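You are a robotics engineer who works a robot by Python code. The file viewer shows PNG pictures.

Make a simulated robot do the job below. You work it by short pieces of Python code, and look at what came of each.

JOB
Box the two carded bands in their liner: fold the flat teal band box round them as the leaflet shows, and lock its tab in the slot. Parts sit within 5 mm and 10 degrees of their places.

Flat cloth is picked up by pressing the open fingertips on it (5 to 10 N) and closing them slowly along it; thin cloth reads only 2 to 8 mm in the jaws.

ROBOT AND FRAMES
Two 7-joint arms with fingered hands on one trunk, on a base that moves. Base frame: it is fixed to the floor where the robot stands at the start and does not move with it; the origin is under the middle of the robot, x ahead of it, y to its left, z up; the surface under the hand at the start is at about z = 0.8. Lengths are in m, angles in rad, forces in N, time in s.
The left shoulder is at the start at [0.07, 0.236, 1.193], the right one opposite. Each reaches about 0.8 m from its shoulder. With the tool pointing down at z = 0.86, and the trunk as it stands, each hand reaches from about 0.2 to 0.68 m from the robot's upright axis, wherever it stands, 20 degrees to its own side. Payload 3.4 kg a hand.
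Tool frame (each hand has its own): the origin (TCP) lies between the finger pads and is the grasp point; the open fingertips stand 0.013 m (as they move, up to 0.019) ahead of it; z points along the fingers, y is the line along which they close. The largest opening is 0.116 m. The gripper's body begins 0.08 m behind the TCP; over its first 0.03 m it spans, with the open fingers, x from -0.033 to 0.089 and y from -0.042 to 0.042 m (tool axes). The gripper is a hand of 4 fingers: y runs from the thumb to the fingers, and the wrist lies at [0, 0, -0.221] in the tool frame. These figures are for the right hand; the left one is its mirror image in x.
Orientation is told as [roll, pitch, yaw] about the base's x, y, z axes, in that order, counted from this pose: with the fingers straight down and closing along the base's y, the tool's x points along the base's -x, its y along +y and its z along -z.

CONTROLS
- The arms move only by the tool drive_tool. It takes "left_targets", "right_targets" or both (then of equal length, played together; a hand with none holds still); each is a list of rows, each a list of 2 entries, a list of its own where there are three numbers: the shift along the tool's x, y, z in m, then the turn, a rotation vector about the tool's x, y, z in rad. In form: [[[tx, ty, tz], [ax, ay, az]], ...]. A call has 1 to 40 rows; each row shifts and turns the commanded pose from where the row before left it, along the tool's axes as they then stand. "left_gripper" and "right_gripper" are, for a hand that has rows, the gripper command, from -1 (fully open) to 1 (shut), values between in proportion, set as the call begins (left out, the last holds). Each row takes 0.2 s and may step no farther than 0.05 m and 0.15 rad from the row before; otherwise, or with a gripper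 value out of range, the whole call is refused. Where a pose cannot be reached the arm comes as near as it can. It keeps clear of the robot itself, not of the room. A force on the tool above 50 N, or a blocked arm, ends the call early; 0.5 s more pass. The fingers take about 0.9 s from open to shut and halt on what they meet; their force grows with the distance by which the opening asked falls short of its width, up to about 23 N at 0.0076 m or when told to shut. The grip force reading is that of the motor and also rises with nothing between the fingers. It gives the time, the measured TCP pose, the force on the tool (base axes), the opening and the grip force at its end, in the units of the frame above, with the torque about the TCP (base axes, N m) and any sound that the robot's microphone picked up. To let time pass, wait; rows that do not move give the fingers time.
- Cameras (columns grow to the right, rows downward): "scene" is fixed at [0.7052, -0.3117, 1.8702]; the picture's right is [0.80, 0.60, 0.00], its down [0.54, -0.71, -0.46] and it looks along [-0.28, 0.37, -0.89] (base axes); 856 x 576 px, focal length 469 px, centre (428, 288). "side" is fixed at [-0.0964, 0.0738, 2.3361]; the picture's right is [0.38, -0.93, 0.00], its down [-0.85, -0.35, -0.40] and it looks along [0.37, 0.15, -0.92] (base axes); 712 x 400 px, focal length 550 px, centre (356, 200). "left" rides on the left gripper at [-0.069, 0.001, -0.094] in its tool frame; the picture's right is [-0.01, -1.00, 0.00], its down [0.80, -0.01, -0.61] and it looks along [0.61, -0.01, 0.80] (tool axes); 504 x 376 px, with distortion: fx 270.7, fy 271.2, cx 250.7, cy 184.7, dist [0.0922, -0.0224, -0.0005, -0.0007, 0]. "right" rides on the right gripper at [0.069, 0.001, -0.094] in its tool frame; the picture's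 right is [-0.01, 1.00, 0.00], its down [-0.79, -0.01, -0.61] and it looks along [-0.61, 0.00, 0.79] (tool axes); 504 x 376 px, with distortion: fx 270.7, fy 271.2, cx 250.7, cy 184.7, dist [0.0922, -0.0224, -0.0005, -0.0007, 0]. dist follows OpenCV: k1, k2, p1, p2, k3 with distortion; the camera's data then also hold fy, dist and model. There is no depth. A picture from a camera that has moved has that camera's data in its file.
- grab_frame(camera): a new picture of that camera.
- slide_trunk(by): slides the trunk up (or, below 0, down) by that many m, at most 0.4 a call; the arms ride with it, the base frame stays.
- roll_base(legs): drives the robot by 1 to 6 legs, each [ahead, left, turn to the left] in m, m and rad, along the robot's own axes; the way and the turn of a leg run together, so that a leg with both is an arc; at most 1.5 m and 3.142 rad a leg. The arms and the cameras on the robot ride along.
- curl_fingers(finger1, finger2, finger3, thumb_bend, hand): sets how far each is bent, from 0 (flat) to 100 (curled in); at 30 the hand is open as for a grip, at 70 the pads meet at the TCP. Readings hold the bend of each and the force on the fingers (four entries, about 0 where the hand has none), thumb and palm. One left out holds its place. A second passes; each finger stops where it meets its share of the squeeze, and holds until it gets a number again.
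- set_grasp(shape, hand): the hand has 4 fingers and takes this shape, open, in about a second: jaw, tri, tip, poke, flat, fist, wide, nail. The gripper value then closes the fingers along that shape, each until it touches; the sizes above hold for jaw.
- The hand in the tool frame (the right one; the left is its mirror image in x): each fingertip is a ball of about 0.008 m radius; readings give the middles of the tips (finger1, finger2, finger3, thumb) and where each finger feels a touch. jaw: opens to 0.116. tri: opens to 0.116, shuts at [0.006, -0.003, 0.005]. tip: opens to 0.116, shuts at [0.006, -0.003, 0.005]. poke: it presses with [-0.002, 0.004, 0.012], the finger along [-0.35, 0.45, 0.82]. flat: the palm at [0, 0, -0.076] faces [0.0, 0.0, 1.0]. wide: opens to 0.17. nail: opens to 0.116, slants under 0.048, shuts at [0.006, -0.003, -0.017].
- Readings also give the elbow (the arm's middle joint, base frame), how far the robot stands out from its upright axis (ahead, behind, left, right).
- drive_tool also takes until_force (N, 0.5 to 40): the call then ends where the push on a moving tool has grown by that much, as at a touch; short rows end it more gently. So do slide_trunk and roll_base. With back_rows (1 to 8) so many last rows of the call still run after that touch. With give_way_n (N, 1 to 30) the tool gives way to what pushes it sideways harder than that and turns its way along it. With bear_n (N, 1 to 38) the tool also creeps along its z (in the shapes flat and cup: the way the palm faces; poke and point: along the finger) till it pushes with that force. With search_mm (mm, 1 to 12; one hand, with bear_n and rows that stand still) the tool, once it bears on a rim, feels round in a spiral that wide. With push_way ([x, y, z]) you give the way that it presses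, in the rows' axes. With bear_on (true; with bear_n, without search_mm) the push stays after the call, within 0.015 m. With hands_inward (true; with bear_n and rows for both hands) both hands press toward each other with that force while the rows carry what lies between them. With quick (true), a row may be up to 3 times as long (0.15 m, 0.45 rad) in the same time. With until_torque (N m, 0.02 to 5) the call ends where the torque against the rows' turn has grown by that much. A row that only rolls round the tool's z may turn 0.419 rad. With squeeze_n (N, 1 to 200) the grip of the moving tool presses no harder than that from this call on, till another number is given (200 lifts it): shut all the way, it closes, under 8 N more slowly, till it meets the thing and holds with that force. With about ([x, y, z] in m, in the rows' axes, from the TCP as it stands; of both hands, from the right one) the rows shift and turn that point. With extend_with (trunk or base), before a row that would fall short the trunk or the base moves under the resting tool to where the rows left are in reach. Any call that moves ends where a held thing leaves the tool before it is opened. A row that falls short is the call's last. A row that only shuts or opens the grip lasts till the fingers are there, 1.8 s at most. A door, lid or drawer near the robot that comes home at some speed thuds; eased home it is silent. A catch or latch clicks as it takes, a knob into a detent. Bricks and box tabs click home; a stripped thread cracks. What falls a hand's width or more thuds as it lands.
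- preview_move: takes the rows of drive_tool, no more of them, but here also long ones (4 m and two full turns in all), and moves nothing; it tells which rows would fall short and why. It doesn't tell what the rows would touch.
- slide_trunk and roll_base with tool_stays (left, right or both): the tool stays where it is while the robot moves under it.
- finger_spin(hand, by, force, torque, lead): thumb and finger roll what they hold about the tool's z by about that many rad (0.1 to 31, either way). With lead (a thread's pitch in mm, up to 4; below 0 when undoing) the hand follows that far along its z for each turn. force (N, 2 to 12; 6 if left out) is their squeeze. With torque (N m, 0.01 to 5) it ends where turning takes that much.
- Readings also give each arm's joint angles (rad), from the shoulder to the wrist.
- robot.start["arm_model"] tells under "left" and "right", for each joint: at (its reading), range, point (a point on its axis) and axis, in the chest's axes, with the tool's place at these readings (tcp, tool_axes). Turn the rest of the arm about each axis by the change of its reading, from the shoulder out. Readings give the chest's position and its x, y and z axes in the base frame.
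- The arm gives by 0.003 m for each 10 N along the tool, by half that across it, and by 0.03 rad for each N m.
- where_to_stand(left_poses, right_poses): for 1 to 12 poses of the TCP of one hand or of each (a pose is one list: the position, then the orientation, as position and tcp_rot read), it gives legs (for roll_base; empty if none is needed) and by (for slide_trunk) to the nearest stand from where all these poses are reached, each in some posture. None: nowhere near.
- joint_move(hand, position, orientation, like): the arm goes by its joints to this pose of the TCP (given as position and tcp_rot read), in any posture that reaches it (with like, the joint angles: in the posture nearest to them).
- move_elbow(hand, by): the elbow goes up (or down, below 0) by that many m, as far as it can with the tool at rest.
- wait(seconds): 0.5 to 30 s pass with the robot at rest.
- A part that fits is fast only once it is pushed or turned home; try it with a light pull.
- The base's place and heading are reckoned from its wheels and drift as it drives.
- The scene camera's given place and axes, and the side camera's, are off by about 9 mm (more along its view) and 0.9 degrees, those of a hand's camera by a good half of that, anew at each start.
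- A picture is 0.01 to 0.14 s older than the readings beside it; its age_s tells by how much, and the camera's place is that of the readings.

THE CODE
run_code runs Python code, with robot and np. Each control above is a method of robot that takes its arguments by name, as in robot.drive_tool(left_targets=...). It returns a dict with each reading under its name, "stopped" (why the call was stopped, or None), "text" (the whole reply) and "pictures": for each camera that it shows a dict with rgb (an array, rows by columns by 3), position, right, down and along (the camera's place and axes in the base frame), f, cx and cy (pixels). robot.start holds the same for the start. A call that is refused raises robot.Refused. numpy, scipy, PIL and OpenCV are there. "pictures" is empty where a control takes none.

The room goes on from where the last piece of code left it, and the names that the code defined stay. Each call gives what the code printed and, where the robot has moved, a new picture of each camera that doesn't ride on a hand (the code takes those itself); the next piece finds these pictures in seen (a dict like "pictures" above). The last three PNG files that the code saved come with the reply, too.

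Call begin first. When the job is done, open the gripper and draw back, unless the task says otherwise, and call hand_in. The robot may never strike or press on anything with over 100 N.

Request:
begin()

```text
The code runs in /workdir/runs/start0.
t: 0.0
left_position: [0.4702, 0.3233, 1.038]
left_tcp_rot: [0.0, 0.001, -0.001]
left_contact_force: [0.3, 0.7, -0.3]
left_torque: [0.02, -0.01, -0.01]
left_finger_gap: 0.1159
left_finger_force: 0.1
left_shape: jaw
left_bend: [30.0, 30.0, 30.0, 30.0]
left_finger forces: [0.1, 0.0, 0.1, 0.1, 0.0, 0.0]
left_fingertips: [[-0.0188, 0.066, 0.006], [0.0186, 0.0655, 0.005], [0.0193, -0.0664, 0.0041], [-0.0189, -0.0665, 0.0048]]
left_joint angles: [1.415, 1.127, -1.176, 1.772, -1.587, 1.833, -0.942]
left_elbow: [0.2133, 0.4742, 1.1846]
right_position: [0.5633, -0.0831, 1.0851]
right_tcp_rot: [-0.002, 0.002, -0.001]
right_contact_force: [0.0, -0.3, 0.0]
right_torque: [0.0, 0.0, 0.01]
right_finger_gap: 0.1155
right_finger_force: 0.0
right_shape: jaw
right_bend: [30.0, 30.0, 30.0, 30.0]
right_finger forces: [0.1, 0.0, 0.0, 0.0, 0.1, 0.1]
right_fingertips: [[0.0196, 0.0656, 0.0045], [-0.0182, 0.0658, 0.0047], [-0.019, -0.0656, 0.0051], [0.0195, -0.0662, 0.0045]]
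right_joint angles: [1.897, 0.262, -1.742, 1.072, -1.257, 1.649, 2.367]
right_elbow: [0.3279, -0.2819, 1.2771]
trunk travel left (down, up): [-0.7, 0.24]
robot x, y, heading: [-0.0013, 0.0022, -0.001]
stands out: [0.614, 0.263, 0.543, 0.349]
chest position: [0.0038, 0.0018, 1.1929]
chest axes: [[1.0, 0.0, -0.0031], [0.0, 1.0, -0.001], [0.0031, 0.001, 1.0]]
at 0 s; pictures: scene, side
```

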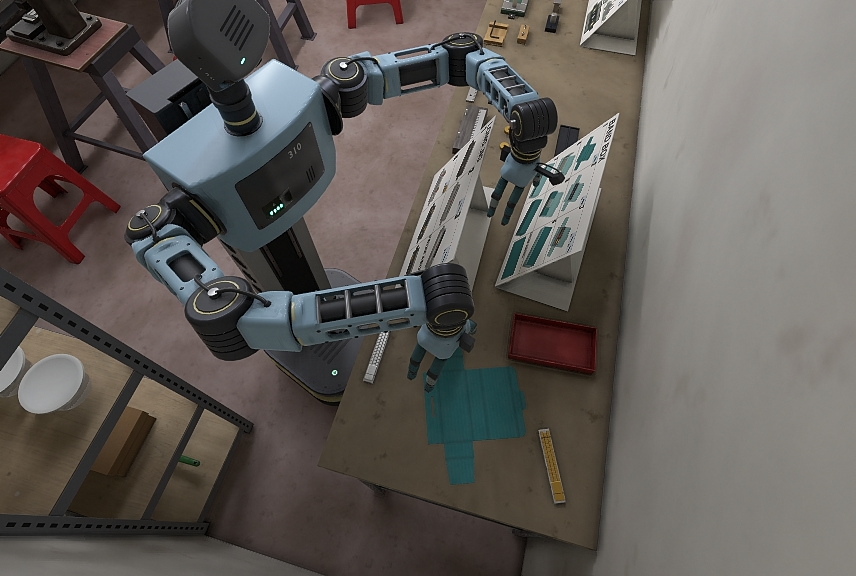

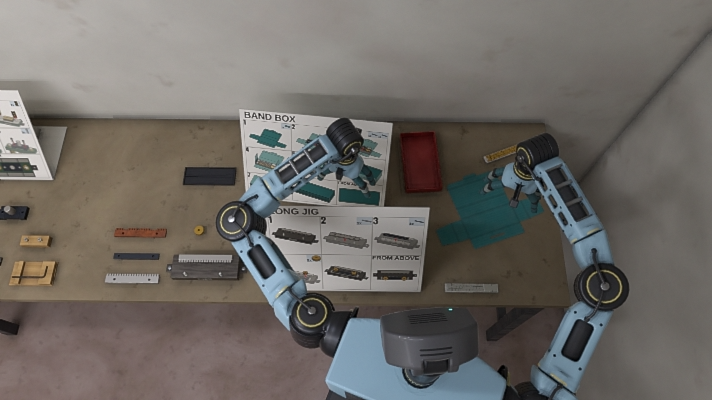

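```python
from PIL import Image
import cv2, os, json
print(os.getcwd())
print({k:(v if k not in ('pictures',) else None) for k,v in robot.start.items()})
def save(p,name,scale=1,crop=None):
    im=Image.fromarray(p['rgb'] if isinstance(p,dict) else p)
    if crop: im=im.crop(crop)
    if scale!=1: im=im.resize((int(im.width*scale),int(im.height*scale)),Image.LANCZOS)
    im.save(name)
L=robot.grab_frame(camera='left'); R=robot.grab_frame(camera='right')
print(L.keys(), L['pictures'].keys())
print({k:v for k,v in L['pictures']['left'].items() if k!='rgb'})
save(L['pictures']['left'],'l.png',2); save(R['pictures']['right'],'r.png',2)
save(robot.start['pictures']['side'],'s.png',4,(230,90,570,310))
```

```text
/workdir/runs/start0
{'stopped': None, 'text': 't: 0.0\nleft_position: [0.4702, 0.3233, 1.038]\nleft_tcp_rot: [0.0, 0.001, -0.001]\nleft_contact_force: [0.3, 0.7, -0.3]\nleft_torque: [0.02, -0.01, -0.01]\nleft_finger_gap: 0.1159\nleft_finger_force: 0.1\nleft_shape: jaw\nleft_bend: [30.0, 30.0, 30.0, 30.0]\nleft_finger forces: [0.1, 0.0, 0.1, 0.1, 0.0, 0.0]\nleft_fingertips: [[-0.0188, 0.066, 0.006], [0.0186, 0.0655, 0.005], [0.0193, -0.0664, 0.0041], [-0.0189, -0.0665, 0.0048]]\nleft_joint angles: [1.415, 1.127, -1.176, 1.772, -1.587, 1.833, -0.942]\nleft_elbow: [0.2133, 0.4742, 1.1846]\nright_position: [0.5633, -0.0831, 1.0851]\nright_tcp_rot: [-0.002, 0.002, -0.001]\nright_contact_force: [0.0, -0.3, 0.0]\nright_torque: [0.0, 0.0, 0.01]\nright_finger_gap: 0.1155\nright_finger_force: 0.0\nright_shape: jaw\nright_bend: [30.0, 30.0, 30.0, 30.0]\nright_finger forces: [0.1, 0.0, 0.0, 0.0, 0.1, 0.1]\nright_fingertips: [[0.0196, 0.0656, 0.0045], [-0.0182, 0.0658, 0.0047], [-0.019, -0.0656, 0.0051], [0.0195, -0.0662, 0.0045]]\nright_joint angles: [1.897, 0.262, -1.742, 1.072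, -1.257, 1.649, 2.367]\nright_elbow: [0.3279, -0.2819, 1.2771]\ntrunk travel left (down, up): [-0.7, 0.24]\nrobot x, y, heading: [-0.0013, 0.0022, -0.001]\nstands out: [0.614, 0.263, 0.543, 0.349]\nchest position: [0.0038, 0.0018, 1.1929]\nchest axes: [[1.0, 0.0, -0.0031], [0.0, 1.0, -0.001], [0.0031, 0.001, 1.0]]', 't': 0.0, 'left_position': [0.4702, 0.3233, 1.038], 'left_tcp_rot': [0.0, 0.001, -0.001], 'left_contact_force': [0.3, 0.7, -0.3], 'left_torque': [0.02, -0.01, -0.01], 'left_finger_gap': 0.1159, 'left_finger_force': 0.1, 'left_shape': 'jaw', 'left_bend': [30.0, 30.0, 30.0, 30.0], 'left_finger forces': [0.1, 0.0, 0.1, 0.1, 0.0, 0.0], 'left_fingertips': [[-0.0188, 0.066, 0.006], [0.0186, 0.0655, 0.005], [0.0193, -0.0664, 0.0041], [-0.0189, -0.0665, 0.0048]], 'left_joint angles': [1.415, 1.127, -1.176, 1.772, -1.587, 1.833, -0.942], 'left_elbow': [0.2133, 0.4742, 1.1846], 'right_position': [0.5633, -0.0831, 1.0851], 'right_tcp_rot': [-0.002, 0.002, -0.001], 'right_contact_force': [0.0, -0.3, 0.0], 'right_torque': [0.0, 0.0, 0.01], 'right_finger_gap': 0.1155, 'right_finger_force': 0.0, 'right_shape': 'jaw', 'right_bend': [30.0, 30.0, 30.0, 30.0], 'right_finger forces': [0.1, 0.0, 0.0, 0.0, 0.1, 0.1], 'right_fingertips': [[0.0196, 0.0656, 0.0045], [-0.0182, 0.0658, 0.0047], [-0.019, -0.0656, 0.0051], [0.0195, -0.0662, 0.0045]], 'right_joint angles': [1.897, 0.262, -1.742, 1.072, -1.257, 1.649, 2.367], 'right_elbow': [0.3279, -0.2819, 1.2771], 'trunk travel left (down, up)': [-0.7, 0.24], 'robot x, y, heading': [-0.0013, 0.0022, -0.001], 'stands out': [0.614, 0.263, 0.543, 0.349], 'chest position': [0.0038, 0.0018, 1.1929], 'chest axes': [[1.0, 0.0, -0.0031], [0.0, 1.0, -0.001], [0.0031, 0.001, 1.0]], 'pictures': None, 'arm_model': {'left': {'at': [1.41616, 1.12836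, -1.17565, 1.77168, -1.58668, 1.83225, -0.94178], 'range': [[-1.15192, 2.96706], [-0.40143, 2.56563], [-2.56563, 2.56563], [0.03491, 2.51327], [-2.86234, 2.86234], [-2.00713, 2.00713], [-3.00197, 3.00197]], 'point': [[0.0663, 0.168, 0.0005], [0.0663, 0.2349, 0.0005], [0.101, 0.309, -0.0047], [0.2073, 0.4707, -0.0096], [0.3001, 0.4387, 0.0155], [0.4611, 0.3215, 0.0696], [0.4614, 0.3215, 0.0146]], 'axis': [[0.0, -1.0, -0.001], [0.1508, -0.001, 0.9886], [-0.4233, -0.9038, 0.0637], [0.2047, -0.1638, -0.965], [-0.7803, 0.5679, -0.2619], [0.5876, 0.8091, 0.0037], [-0.0051, -0.0009, 1.0]], 'slides': [False, False, False, False, False, False, False], 'tcp': [0.4622, 0.3217, -0.1518], 'tool_axes': [[-1.0, -0.0008, -0.0051], [-0.0008, 1.0, 0.0009], [0.0051, 0.0009, -1.0]]}, 'right': {'at': [1.89787, 0.2618, -1.74114, 1.07128, -1.25594, 1.64916, 2.36579], 'range': [[-1.15192, 2.96706], [-0.40143, 2.56563], [-2.56563, 2.56563], [0.03491, 2.51327], [-2.86234, 2.86234], [-2.00713, 2.00713], [-3.00197, 3.00197]], 'point': [[0.0663, -0.1704, 0.0001], [0.0663, -0.2373, 0.0001], [0.1412, -0.2586, 0.0257], [0.3247, -0.2809, 0.0835], [0.4113, -0.2314, 0.1004], [0.5553, -0.0845, 0.1175], [0.5556, -0.0844, 0.0625]], 'axis': [[0.0, -1.0, -0.001], [0.3243, 0.001, -0.946], [0.9137, -0.2591, 0.313], [-0.2781, 0.1627, 0.9467], [0.6977, 0.7116, 0.0827], [-0.7139, 0.7003, -0.003], [0.0052, 0.0011, -1.0]], 'slides': [False, False, False, False, False, False, False], 'tcp': [0.5565, -0.0843, -0.1039], 'tool_axes': [[-1.0, 0.0, -0.0052], [0.0, 1.0, 0.0011], [0.0052, 0.0011, -1.0]]}}}
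dict_keys(['stopped', 'text', 'taken', 'pictures']) dict_keys(['left'])
{'position': array([0.537 , 0.3242, 1.1313]), 'right': array([ 0.0109, -1.    ,  0.0011]), 'down': array([-0.7948, -0.008 ,  0.6068]), 'along': array([-0.6068, -0.0075, -0.7948]), 'f': 270.7, 'cx': 250.7, 'cy': 184.7, 'fy': 271.2, 'dist': array([ 0.0922, -0.0224, -0.0005, -0.0007,  0.    ]), 'model': 'radial', 'age_s': 0.019}
at 0 s; pictures: l.png, r.png, s.png
```

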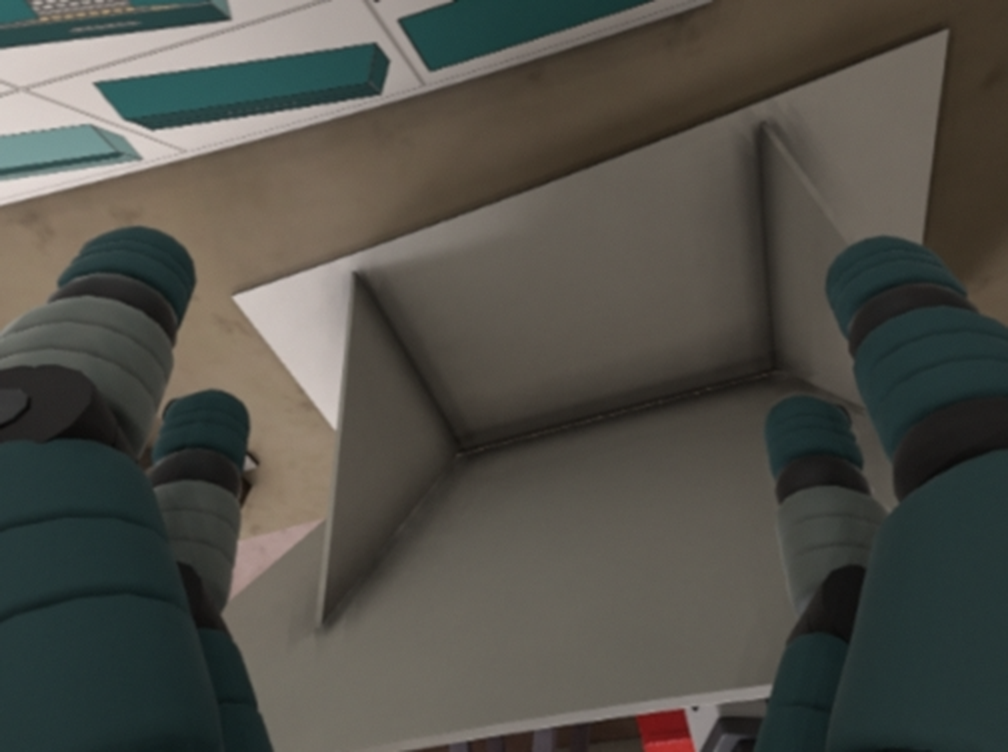

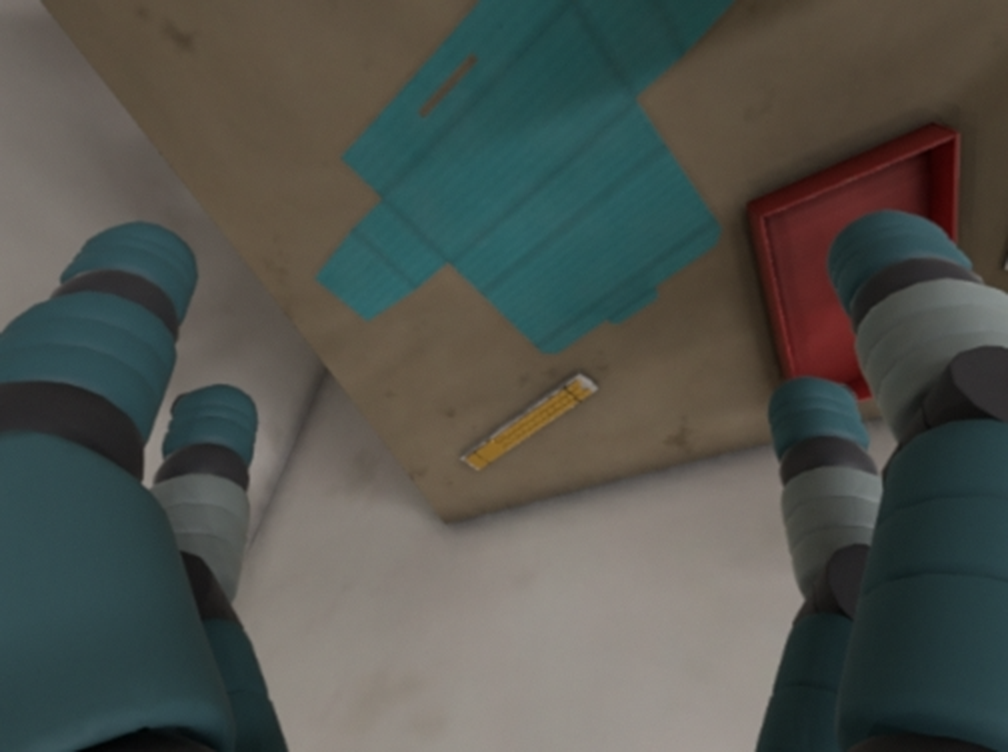

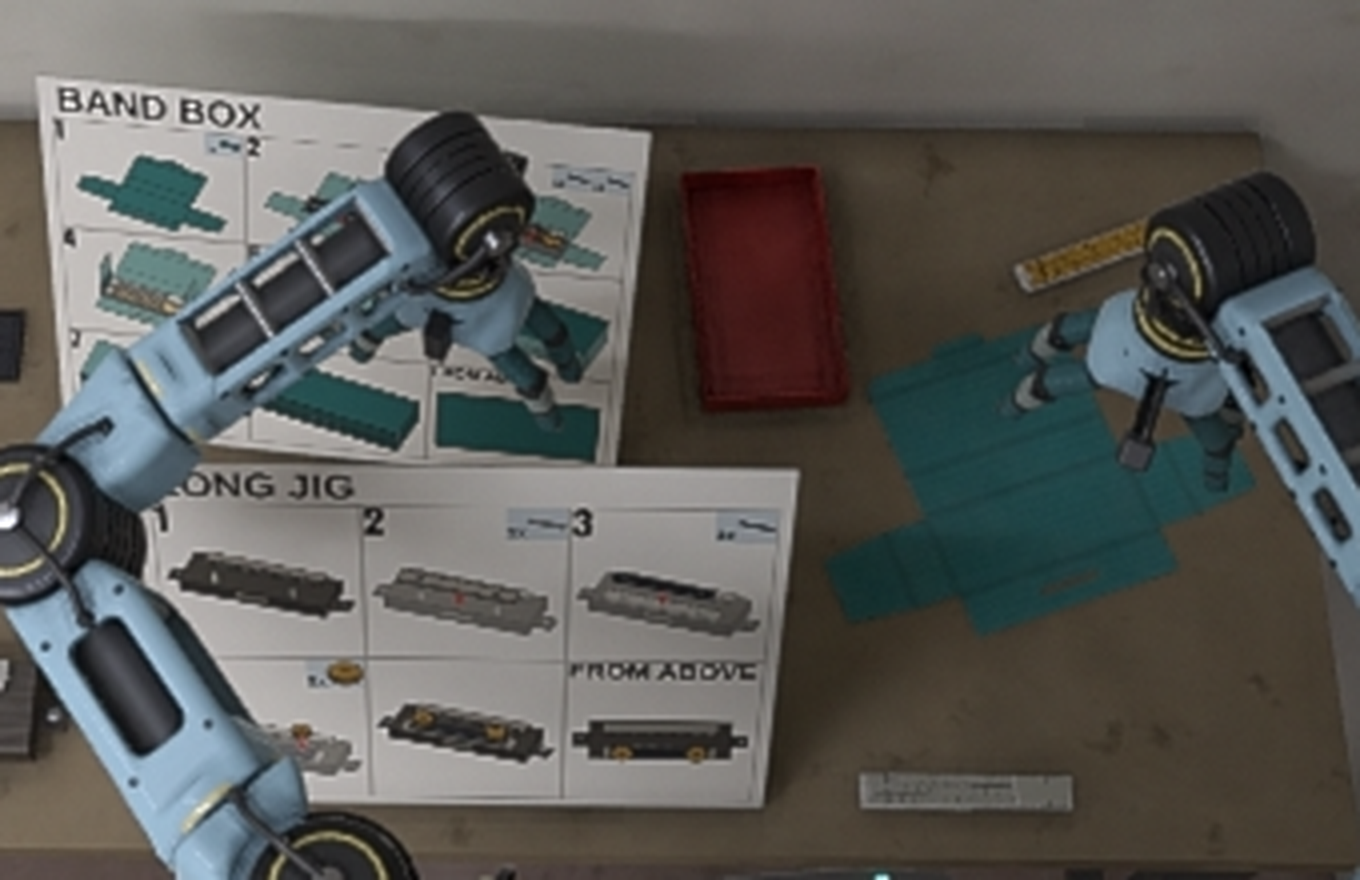

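```python
from scipy.spatial.transform import Rotation as Rot
np.set_printoptions(precision=4,suppress=True,linewidth=150)
R0=np.diag([-1.,1,-1])
def rpy2R(r): return Rot.from_euler('xyz',r).as_matrix()@R0
def R2rpy(R): return Rot.from_matrix(R@R0.T).as_euler('xyz')
def ray(p,u,v):
    if 'dist' in p and p.get('dist') is not None:
        K=np.array([[p['f'],0,p['cx']],[0,p.get('fy',p['f']),p['cy']],[0,0,1]])
        x,y=cv2.undistortPoints(np.array([[[u,v]]],float),K,np.array(p['dist'],float))[0,0]
    else:
        x,y=(u-p['cx'])/p['f'],(v-p['cy'])/p['f']
    d=np.array(p['along'])+x*np.array(p['right'])+y*np.array(p['down'])
    return np.array(p['position'],float),d/np.linalg.norm(d)
def onz(p,u,v,z=0.8):
    o,d=ray(p,u,v); return o+d*(z-o[2])/d[2]
def tri(obs):
    A=np.zeros((3,3));b=np.zeros(3)
    for p,u,v in obs:
        o,d=ray(p,u,v);M=np.eye(3)-np.outer(d,d);A+=M;b+=M@o
    return np.linalg.solve(A,b)
def proj(p,X):
    X=np.atleast_2d(X)-np.array(p['position'])
    c=np.stack([X@p['right'],X@p['down'],X@p['along']],1)
    K=np.array([[p['f'],0,p['cx']],[0,p.get('fy',p['f']),p['cy']],[0,0,1]])
    d=np.array(p['dist'],float) if p.get('dist') is not None else np.zeros(5)
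    return cv2.projectPoints(c,np.zeros(3),np.zeros(3),K,d)[0][:,0]
sc=robot.start['pictures']['scene']; sd=robot.start['pictures']['side']
print('leaflet TR',tri([(sc,619,114),(sd,239.5,109)]))
print('leaflet TL',tri([(sc,585,250),(sd,393,123)]))
print('leaf2 TL',tri([(sc,495,116),(sd,259,208)]))
for n,(u,v) in dict(tray=(421,162),gold=(500,154),silver=(471,288),blank=(490,215),black=(209,176),tabFR=(566,306),tabBR=(545,123),tabF=(0,300)).items(): print(n,onz(sd,u,v))
for n,(u,v) in dict(tray=(552,345),gold=(552,466),silver=(376,360),blank=(470,405),tabFR=(319,465),tabBR=(596,548)).items(): print(n,onz(sc,u,v))
save(sc,'s.png',3,(350,90,650,540))
save(sd,'s2.png',4,(0,80,280,320))
```

```text
leaflet TR [0.5371 0.6684 1.0749]
leaflet TL [0.6532 0.2725 1.0793]
leaf2 TL [0.3006 0.4954 1.0643]
tray [0.7191 0.1846 0.8   ]
gold [ 0.84   -0.0374  0.8   ]
silver [ 0.3917 -0.0817  0.8   ]
blank [ 0.6279 -0.0676  0.8   ]
black [0.425  0.7786 0.8   ]
tabFR [ 0.4428 -0.3447  0.8   ]
tabBR [ 1.0049 -0.1409  0.8   ]
tabF [-0.1422  1.1406  0.8   ]
tray [0.7016 0.1904 0.8   ]
gold [ 0.8411 -0.0498  0.8   ]
silver [ 0.3864 -0.0957  0.8   ]
blank [ 0.6261 -0.0486  0.8   ]
tabFR [ 0.4406 -0.3504  0.8   ]
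tabBR [ 0.9892 -0.1311  0.8   ]
at 0 s; pictures: s.png, s2.png
```

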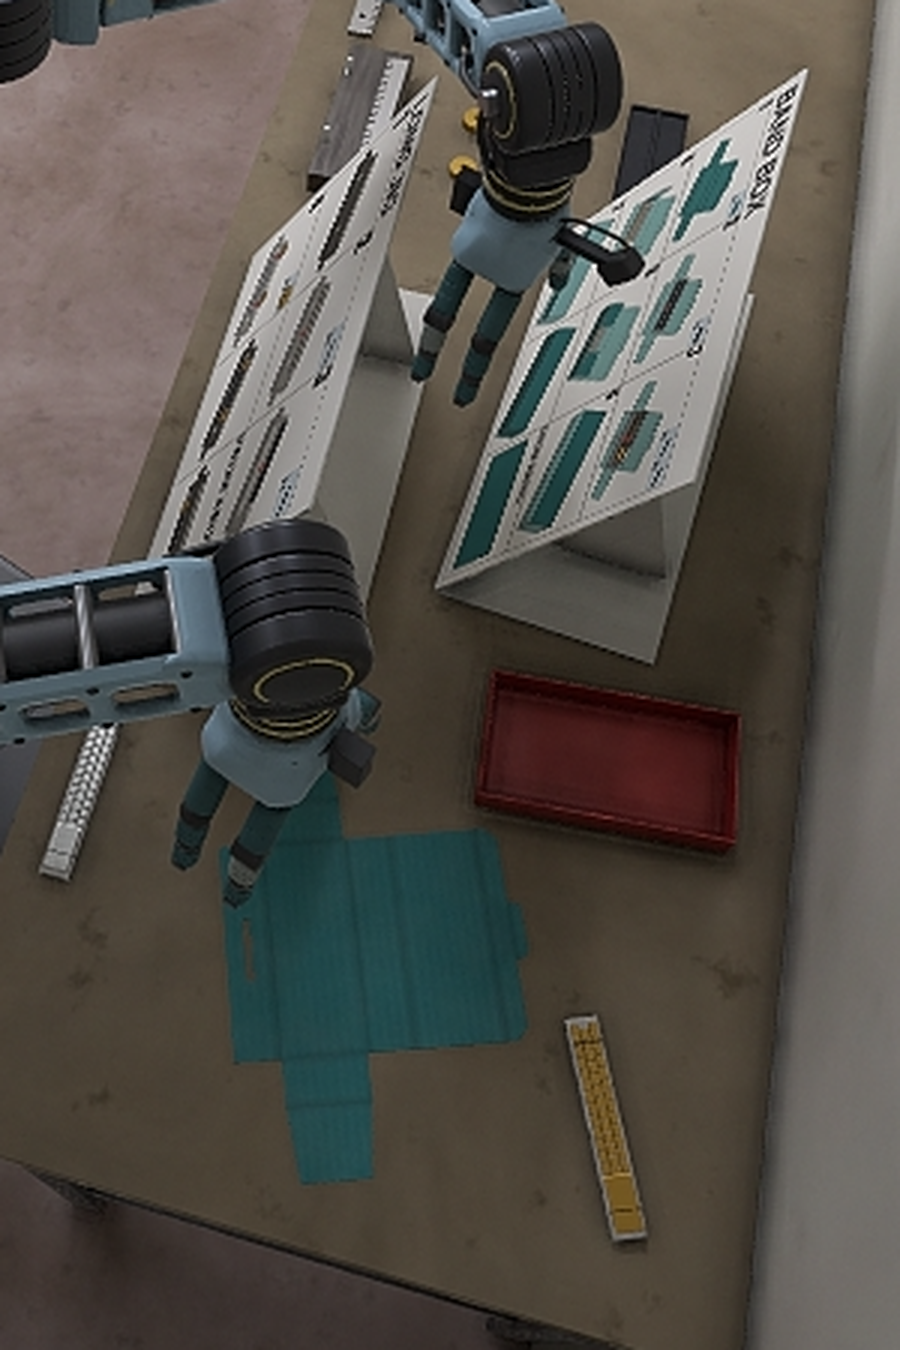

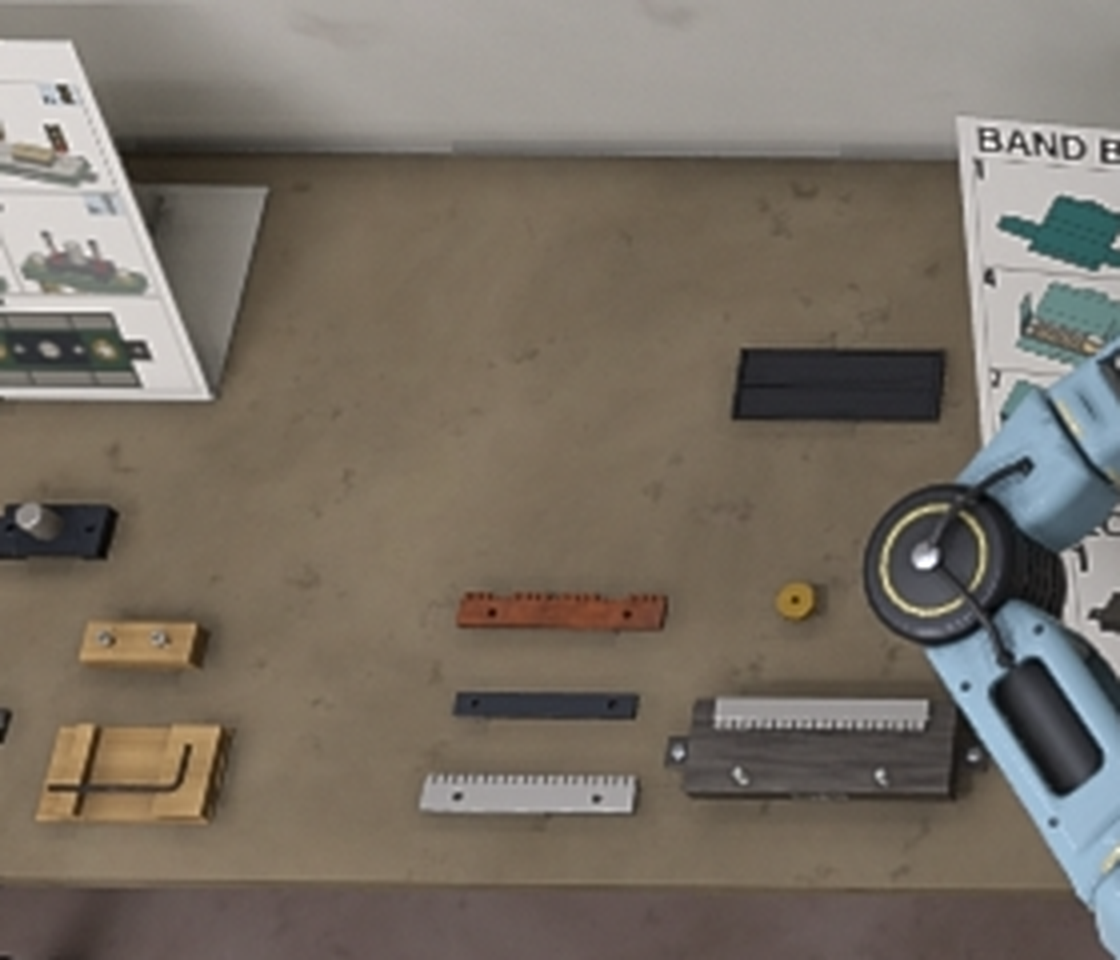

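```python
S={'last':robot.start}
def upd(r):
    if 'left_position' in r or 'right_position' in r:
        d=dict(S['last']); d.update(r); S['last']=d
    return r
def pose(h):
    r=S['last']; return np.array(r[h+'_position'],float),rpy2R(r[h+'_tcp_rot'])
def rows_to(p0,Ra,way,step=0.04,rstep=0.12,nmin=1):
    rows=[];p=np.array(p0,float);R=Ra.copy()
    for (p1,R1) in way:
        p1=np.array(p1,float); R1=R if R1 is None else R1
        rv=Rot.from_matrix(R.T@R1).as_rotvec()
        n=int(max(nmin,np.ceil(np.linalg.norm(p1-p)/step),np.ceil(np.linalg.norm(rv)/rstep)))
        dp=(p1-p)/n; dR=Rot.from_rotvec(rv/n).as_matrix()
        for i in range(n):
            rows.append([list(map(float,R.T@dp)),list(map(float,rv/n))]); R=R@dR
        p=p1;R=R1
    return rows
def brief(r,h=None):
    for hh in ([h] if h else ['left','right']):
        if hh+'_position' in r:
            print(hh[0].upper(),'t',r.get('t'),'p',r[hh+'_position'],'rpy',r[hh+'_tcp_rot'],'F',r[hh+'_contact_force'],'gap',r[hh+'_finger_gap'],'gf',r[hh+'_finger_force'],'ff',r.get(hh+'_finger forces'))
    if r.get('stopped'): print('  STOPPED:',r['stopped'])
    for l in r['text'].split('\n'):
        if any(w in l.lower() for w in ('sound','heard','click','thud','short','touch')) and not l.startswith(('left_','right_')): print('  >>',l)
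def go(h,p=None,R=None,way=None,grip=None,step=0.04,rstep=0.12,nmin=1,quiet=False,hold=0,**kw):
    p0,Ra=pose(h)
    if way is None: way=[(p0 if p is None else p,R)]
    rows=rows_to(p0,Ra,way,step,rstep,nmin)+[[[0,0,0],[0,0,0]]]*hold
    while rows:
        a={h+'_targets':rows[:40]}; rows=rows[40:]
        if grip is not None: a[h+'_gripper']=grip
        r=upd(robot.drive_tool(**a,**kw))
        if r['stopped']: break
    if not quiet or r['stopped']: brief(r,h)
    return r
def prev(h,p=None,R=None,way=None):
    p0,Ra=pose(h)
    if way is None: way=[(p0 if p is None else p,R)]
    r=robot.preview_move(**{h+'_targets':rows_to(p0,Ra,way,0.1,0.3)})
    print(r['text']); return r
def cam(c): return robot.grab_frame(camera=c)['pictures'][c]
r=go('left',[0.47,0.323,1.17])
print(r['text'])
prev('left',[0.45,0.42,1.13],rpy2R([0,0,3.0]))
prev('left',[0.45,0.42,1.13],rpy2R([0,0,-2.85]))
prev('left',[0.45,0.42,1.13],rpy2R([0,-1.1,0.3]))
```

```text
L t 2.2 p [0.4671, 0.3229, 1.1717] rpy [0.0, 0.001, -0.001] F [-0.4, 0.2, -0.6] gap 0.1159 gf 0.1 ff [0.1, 0.0, 0.0, 0.0, 0.0, 0.0]
t: 2.2
left_position: [0.4671, 0.3229, 1.1717]
left_tcp_rot: [0.0, 0.001, -0.001]
left_contact_force: [-0.4, 0.2, -0.6]
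left_torque: [0.01, 0.01, -0.03]
left_finger_gap: 0.1159
left_finger_force: 0.1
left_shape: jaw
left_bend: [30.0, 30.0, 30.0, 30.0]
left_finger forces: [0.1, 0.0, 0.0, 0.0, 0.0, 0.0]
left_fingertips: [[-0.0188, 0.066, 0.006], [0.0186, 0.0655, 0.005], [0.0193, -0.0664, 0.0041], [-0.0189, -0.0665, 0.0048]]
left_joint angles: [1.93, 1.018, -1.424, 1.567, -1.365, 2.018, -0.958]
left_elbow: [0.2275, 0.4525, 1.2582]
right_position: [0.5633, -0.0832, 1.0853]
right_tcp_rot: [-0.002, 0.002, -0.001]
right_contact_force: [0.3, 0.7, 0.3]
right_torque: [-0.04, -0.02, 0.0]
right_finger_gap: 0.1155
right_finger_force: 0.0
right_shape: jaw
right_bend: [30.0, 30.0, 30.0, 30.0]
right_finger forces: [0.0, 0.0, 0.1, 0.0, 0.1, 0.0]
right_fingertips: [[0.0196, 0.0656, 0.0045], [-0.0182, 0.0658, 0.0047], [-0.019, -0.0656, 0.0051], [0.0195, -0.0662, 0.0045]]
right_joint angles: [1.894, 0.262, -1.737, 1.072, -1.262, 1.651, 2.367]
right_elbow: [0.3279, -0.2819, 1.2771]
left joints allow a turn about the tool's z of: [1.92, -4.014]
trunk travel left (down, up): [-0.7, 0.24]
robot x, y, heading: [-0.0013, 0.0022, -0.001]
stands out: [0.614, 0.263, 0.521, 0.349]
chest position: [0.0031, 0.0015, 1.194]
chest axes: [[1.0, 0.0, -0.0032], [0.0, 1.0, -0.001], [0.0032, 0.001, 1.0]]
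every row is in reach
left fingertips at the last pose, as now bent (base frame): [[0.422, 0.357, 1.124], [0.459, 0.351, 1.124], [0.478, 0.482, 1.124], [0.44, 0.487, 1.124]]
left hand would fall short: row 7, 8, 9, 10 (row 7: joint 6, 7 at its end (1 is at the shoulder); short by 0.005 m and 0.105 rad; another posture of the arm reaches the last pose; with extend_with the robot looks for a place from which the rows are in reach)
left fingertips at the last pose, as now bent (base frame): [[0.451, 0.351, 1.124], [0.487, 0.362, 1.124], [0.449, 0.488, 1.124], [0.413, 0.477, 1.124]]
left hand would fall short: row 4 (row 4: joint 4 at its end (1 is at the shoulder); short by 0.004 m and 0.035 rad; the last pose is in reach with the trunk moved by -0.05 m; with extend_with the robot looks for a place from which the rows are in reach)
left fingertips at the last pose, as now bent (base frame): [[0.443, 0.486, 1.144], [0.426, 0.481, 1.11], [0.466, 0.355, 1.11], [0.482, 0.36, 1.144]]
at 2 s; pictures: scene, side
```

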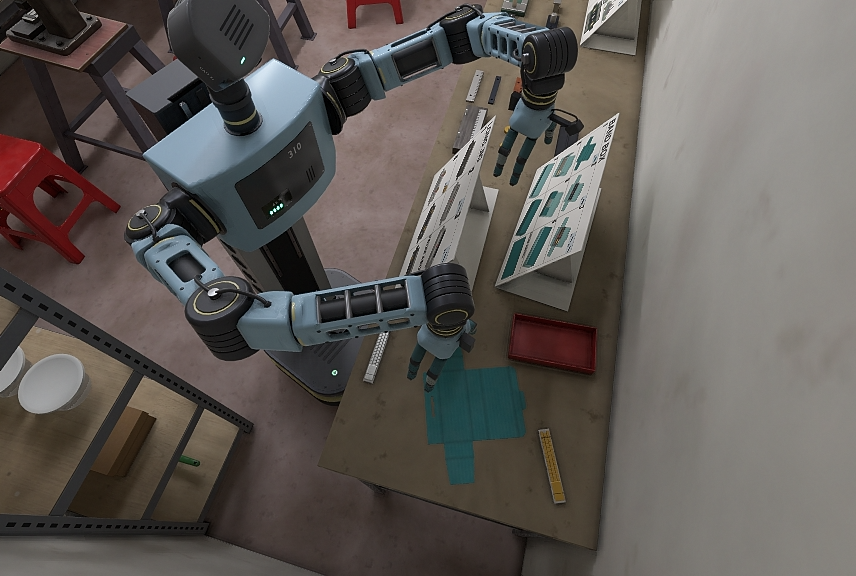

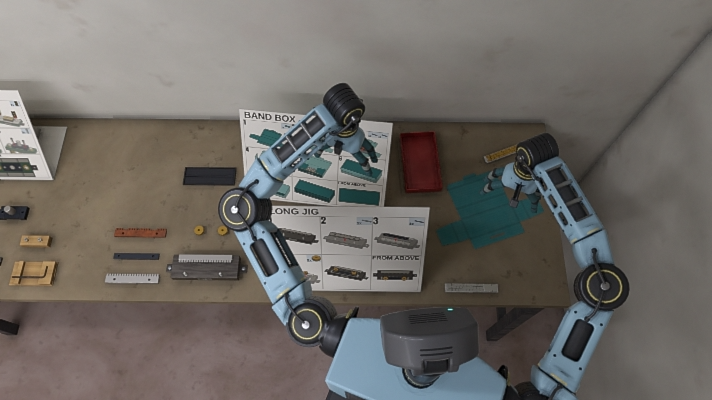

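```python
def Rz(a): return Rot.from_euler('z',a).as_matrix()
def Ry(a): return Rot.from_euler('y',a).as_matrix()
def Rx(a): return Rot.from_euler('x',a).as_matrix()
Rl=Rz(0.28)@Ry(-0.25)@Rz(np.pi)@R0
way=[([0.46,0.38,1.15],rpy2R([0,0,1.6])),([0.45,0.43,1.13],rpy2R([0,0,3.0])),([0.46,0.45,1.11],Rl)]
r=prev('left',way=way)
if 'every row' in r['text']:
    go('left',way=way)
    p=cam('left'); save(p,'l.png',2.5)
```

```text
every row is in reach
left fingertips at the last pose, as now bent (base frame): [[0.462, 0.381, 1.099], [0.497, 0.392, 1.109], [0.46, 0.518, 1.109], [0.425, 0.508, 1.099]]
L t 9.0 p [0.4595, 0.449, 1.1102] rpy [0.003, 0.246, -2.86] F [0.5, 0.2, 0.1] gap 0.1159 gf 0.2 ff [0.0, 0.0, 0.1, 0.0, 0.1, 0.1]
at 9 s; pictures: scene, side, l.png
```

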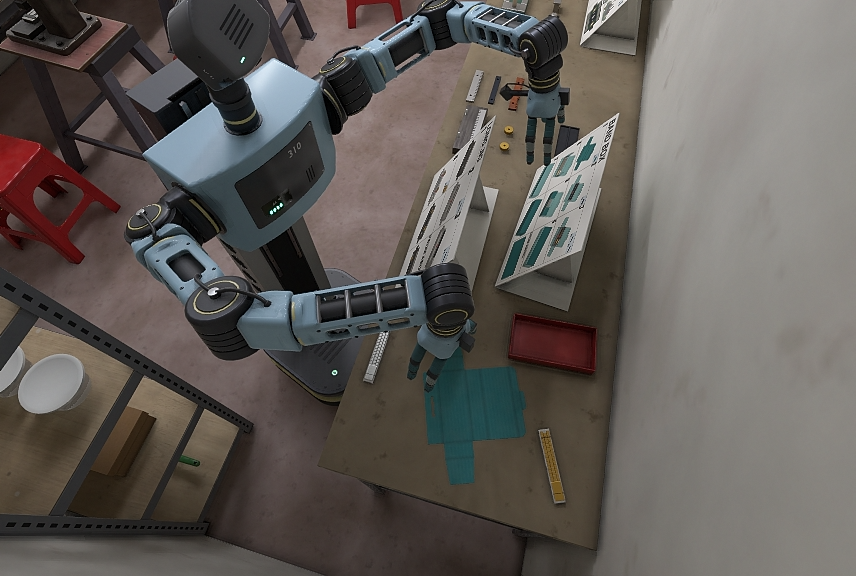

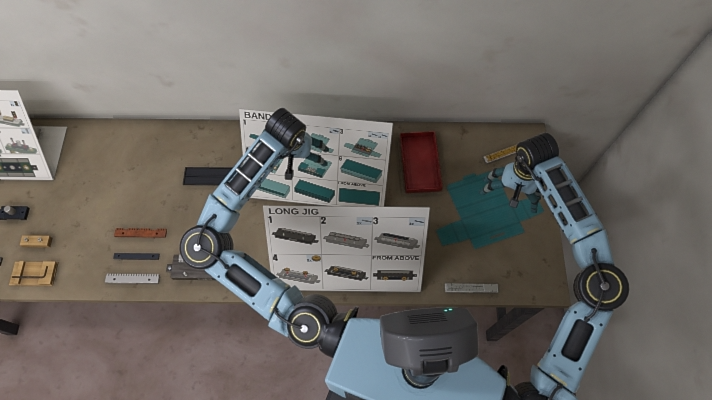

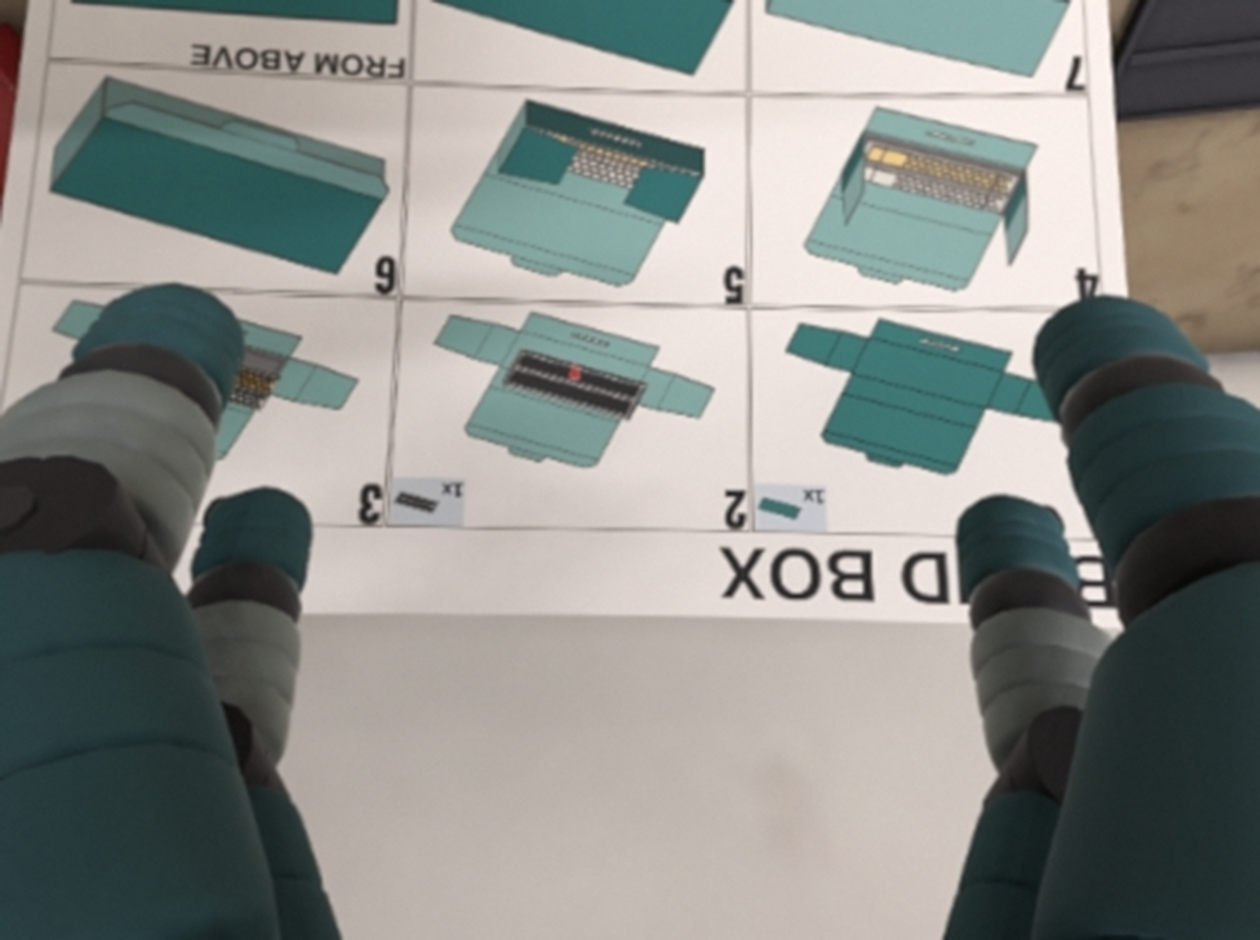

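```python
bc=onz(sc,496,286,0.802); print(bc)
A=np.array([0.5371,0.6684,1.0749]);B=np.array([0.6532,0.2725,1.0793]); B[2]=A[2]=1.077
ex=(B-A)/np.linalg.norm(B-A); ey=bc-B; ey-=ex*(ey@ex); Hh=np.linalg.norm(ey); ey/=Hh; nn=np.cross(ey,ex); print(ex,ey,nn,Hh,np.linalg.norm(B-A))
def rect(p,O,ex,ey,w,h,res=0.0004):
    us,vs=np.meshgrid(np.arange(0,w,res),np.arange(0,h,res))
    X=O+us.reshape(-1,1)*ex+vs.reshape(-1,1)*ey
    Xc=X-np.array(p['position']); z=Xc@p['along']; x=(Xc@p['right'])/z; y=(Xc@p['down'])/z
    d=p.get('dist')
    if d is not None:
        r2=x*x+y*y; k=1+d[0]*r2+d[1]*r2*r2
        xd=x*k+2*d[2]*x*y+d[3]*(r2+2*x*x); yd=y*k+d[2]*(r2+2*y*y)+2*d[3]*x*y
        bad=(r2>2.0)|(z<=0)
    else: xd,yd=x,y; bad=z<=0
    mx=(xd*p['f']+p['cx']); my=(yd*p.get('fy',p['f'])+p['cy']); mx[bad]=-10
    return cv2.remap(p['rgb'],mx.reshape(us.shape).astype('f4'),my.reshape(us.shape).astype('f4'),cv2.INTER_CUBIC)
upd(robot.set_grasp(shape='wide',hand='left'))
Rl=Rz(0.28)@Ry(0.0)@Rz(np.pi)@R0
go('left',[0.46,0.45,1.07],Rl)
p=cam('left'); save(rect(p,A-0.01*ex-0.01*ey,ex,ey,0.44,0.35,0.00035),'l.png')
```

```text
[0.5052 0.2427 0.802 ]
[ 0.2814 -0.9596  0.    ] [-0.4605 -0.135  -0.8773] [-0.8419 -0.2469  0.4799] 0.31344751655130015 0.41257244212380445
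L t 10.9 p [0.461, 0.4497, 1.0691] rpy [-0.004, 0.004, -2.863] F [0.8, -0.8, 0.5] gap 0.17 gf 0.2 ff [0.0, 0.1, 0.1, 0.0, 0.0, 0.1]
at 11 s; pictures: scene, side, l.png
```

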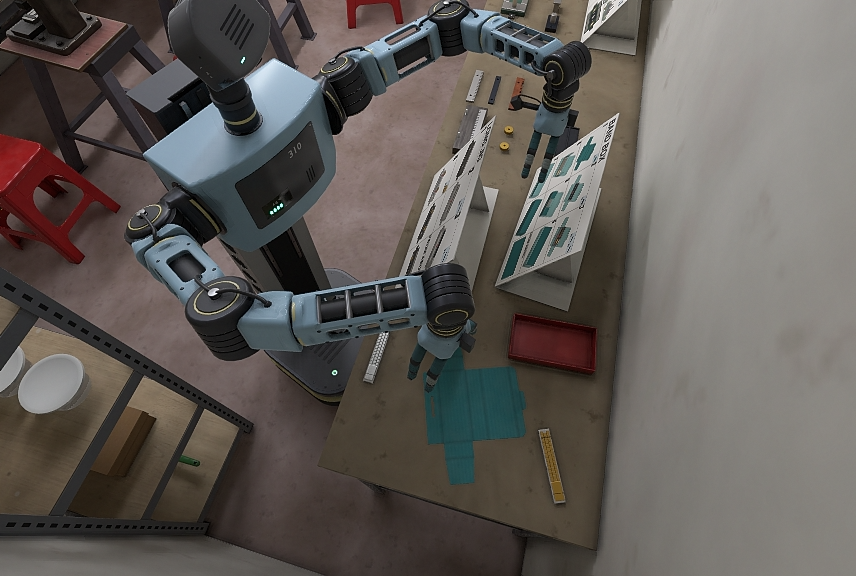

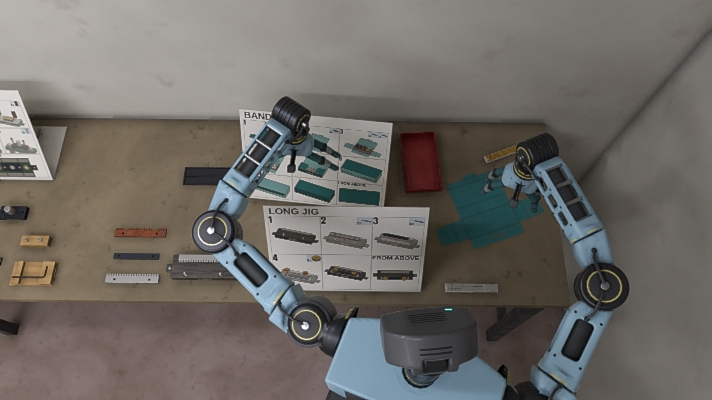

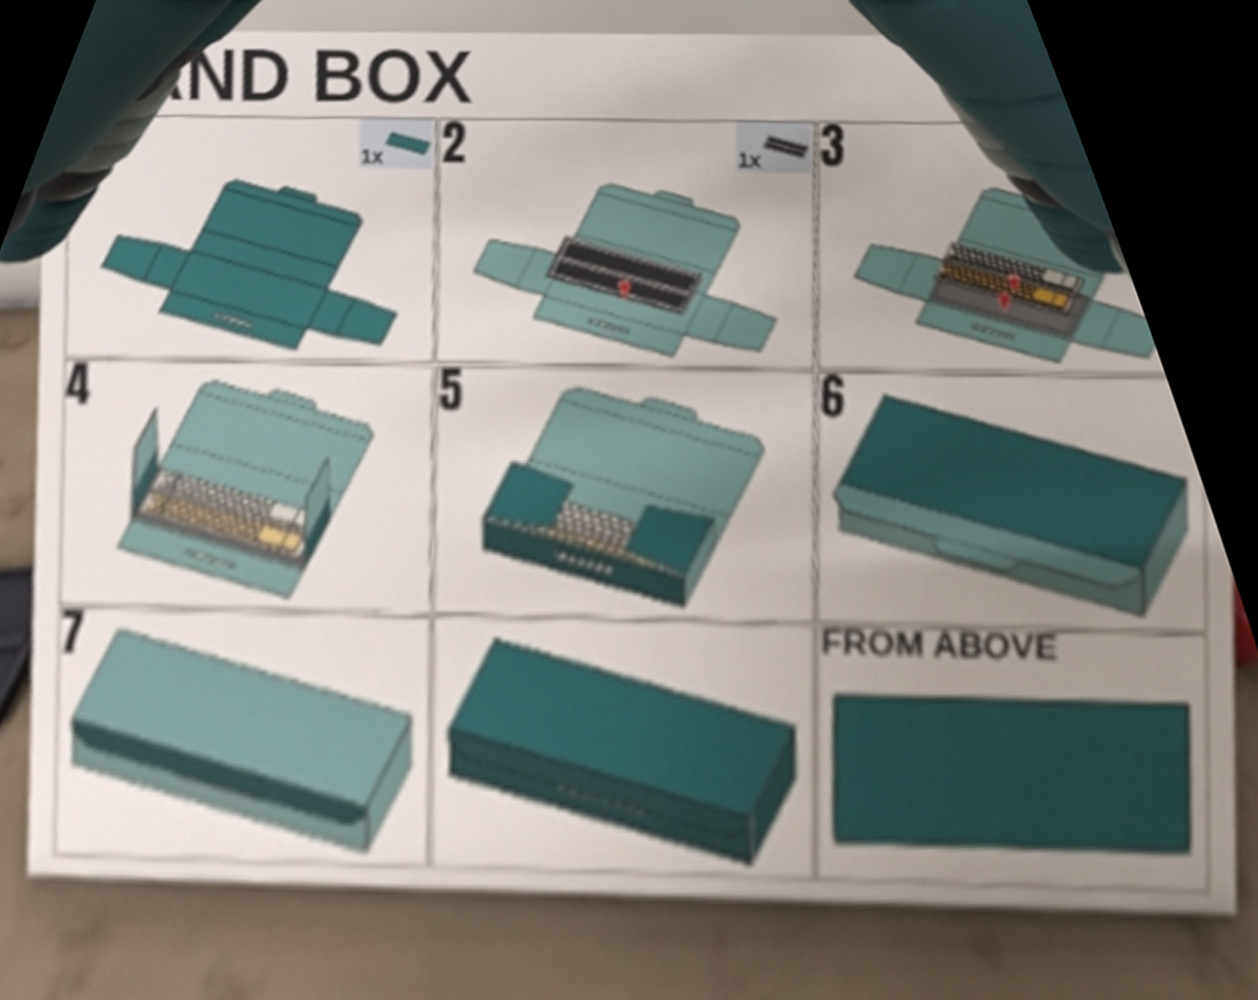

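```python
def leafpose(u,v,d): return A+ex*u+ey*v+nn*d
ims=[]
for i,(u,v) in enumerate([(0.33,0.06),(0.33,0.13),(0.15,0.14)]):
    P=leafpose(u,v,0.06); print(P)
    go('left',P,Rl)
    p=cam('left'); ims.append(p)
save(rect(ims[0],A+0.23*ex+0.02*ey,ex,ey,0.2,0.13,0.00016),'a.png')
save(rect(ims[1],A+0.22*ex+0.10*ey,ex,ey,0.2,0.17,0.00016),'b.png')
save(rect(ims[2],A+0.0*ex+0.10*ey,ex,ey,0.29,0.21,0.0002),'c.png')
```

```text
[0.5518 0.3288 1.0532]
L t 12.5 p [0.5508, 0.3297, 1.0514] rpy [0.004, 0.0, -2.863] F [1.0, -0.3, -0.2] gap 0.17 gf 0.1 ff [0.0, 0.0, 0.0, 0.0, 0.1, 0.0]
[0.5196 0.3194 0.9917]
L t 14.2 p [0.5218, 0.3194, 0.9917] rpy [-0.003, -0.005, -2.862] F [0.2, 0.2, 0.2] gap 0.17 gf 0.0 ff [0.0, 0.0, 0.1, 0.0, 0.0, 0.1]
[0.4643 0.4907 0.983 ]
L t 15.8 p [0.4616, 0.49, 0.9841] rpy [0.0, 0.005, -2.855] F [0.1, -0.6, -0.3] gap 0.17 gf 0.0 ff [0.0, 0.0, 0.0, 0.1, 0.1, 0.0]
at 16 s; pictures: scene, side, a.png, b.png, c.png
```

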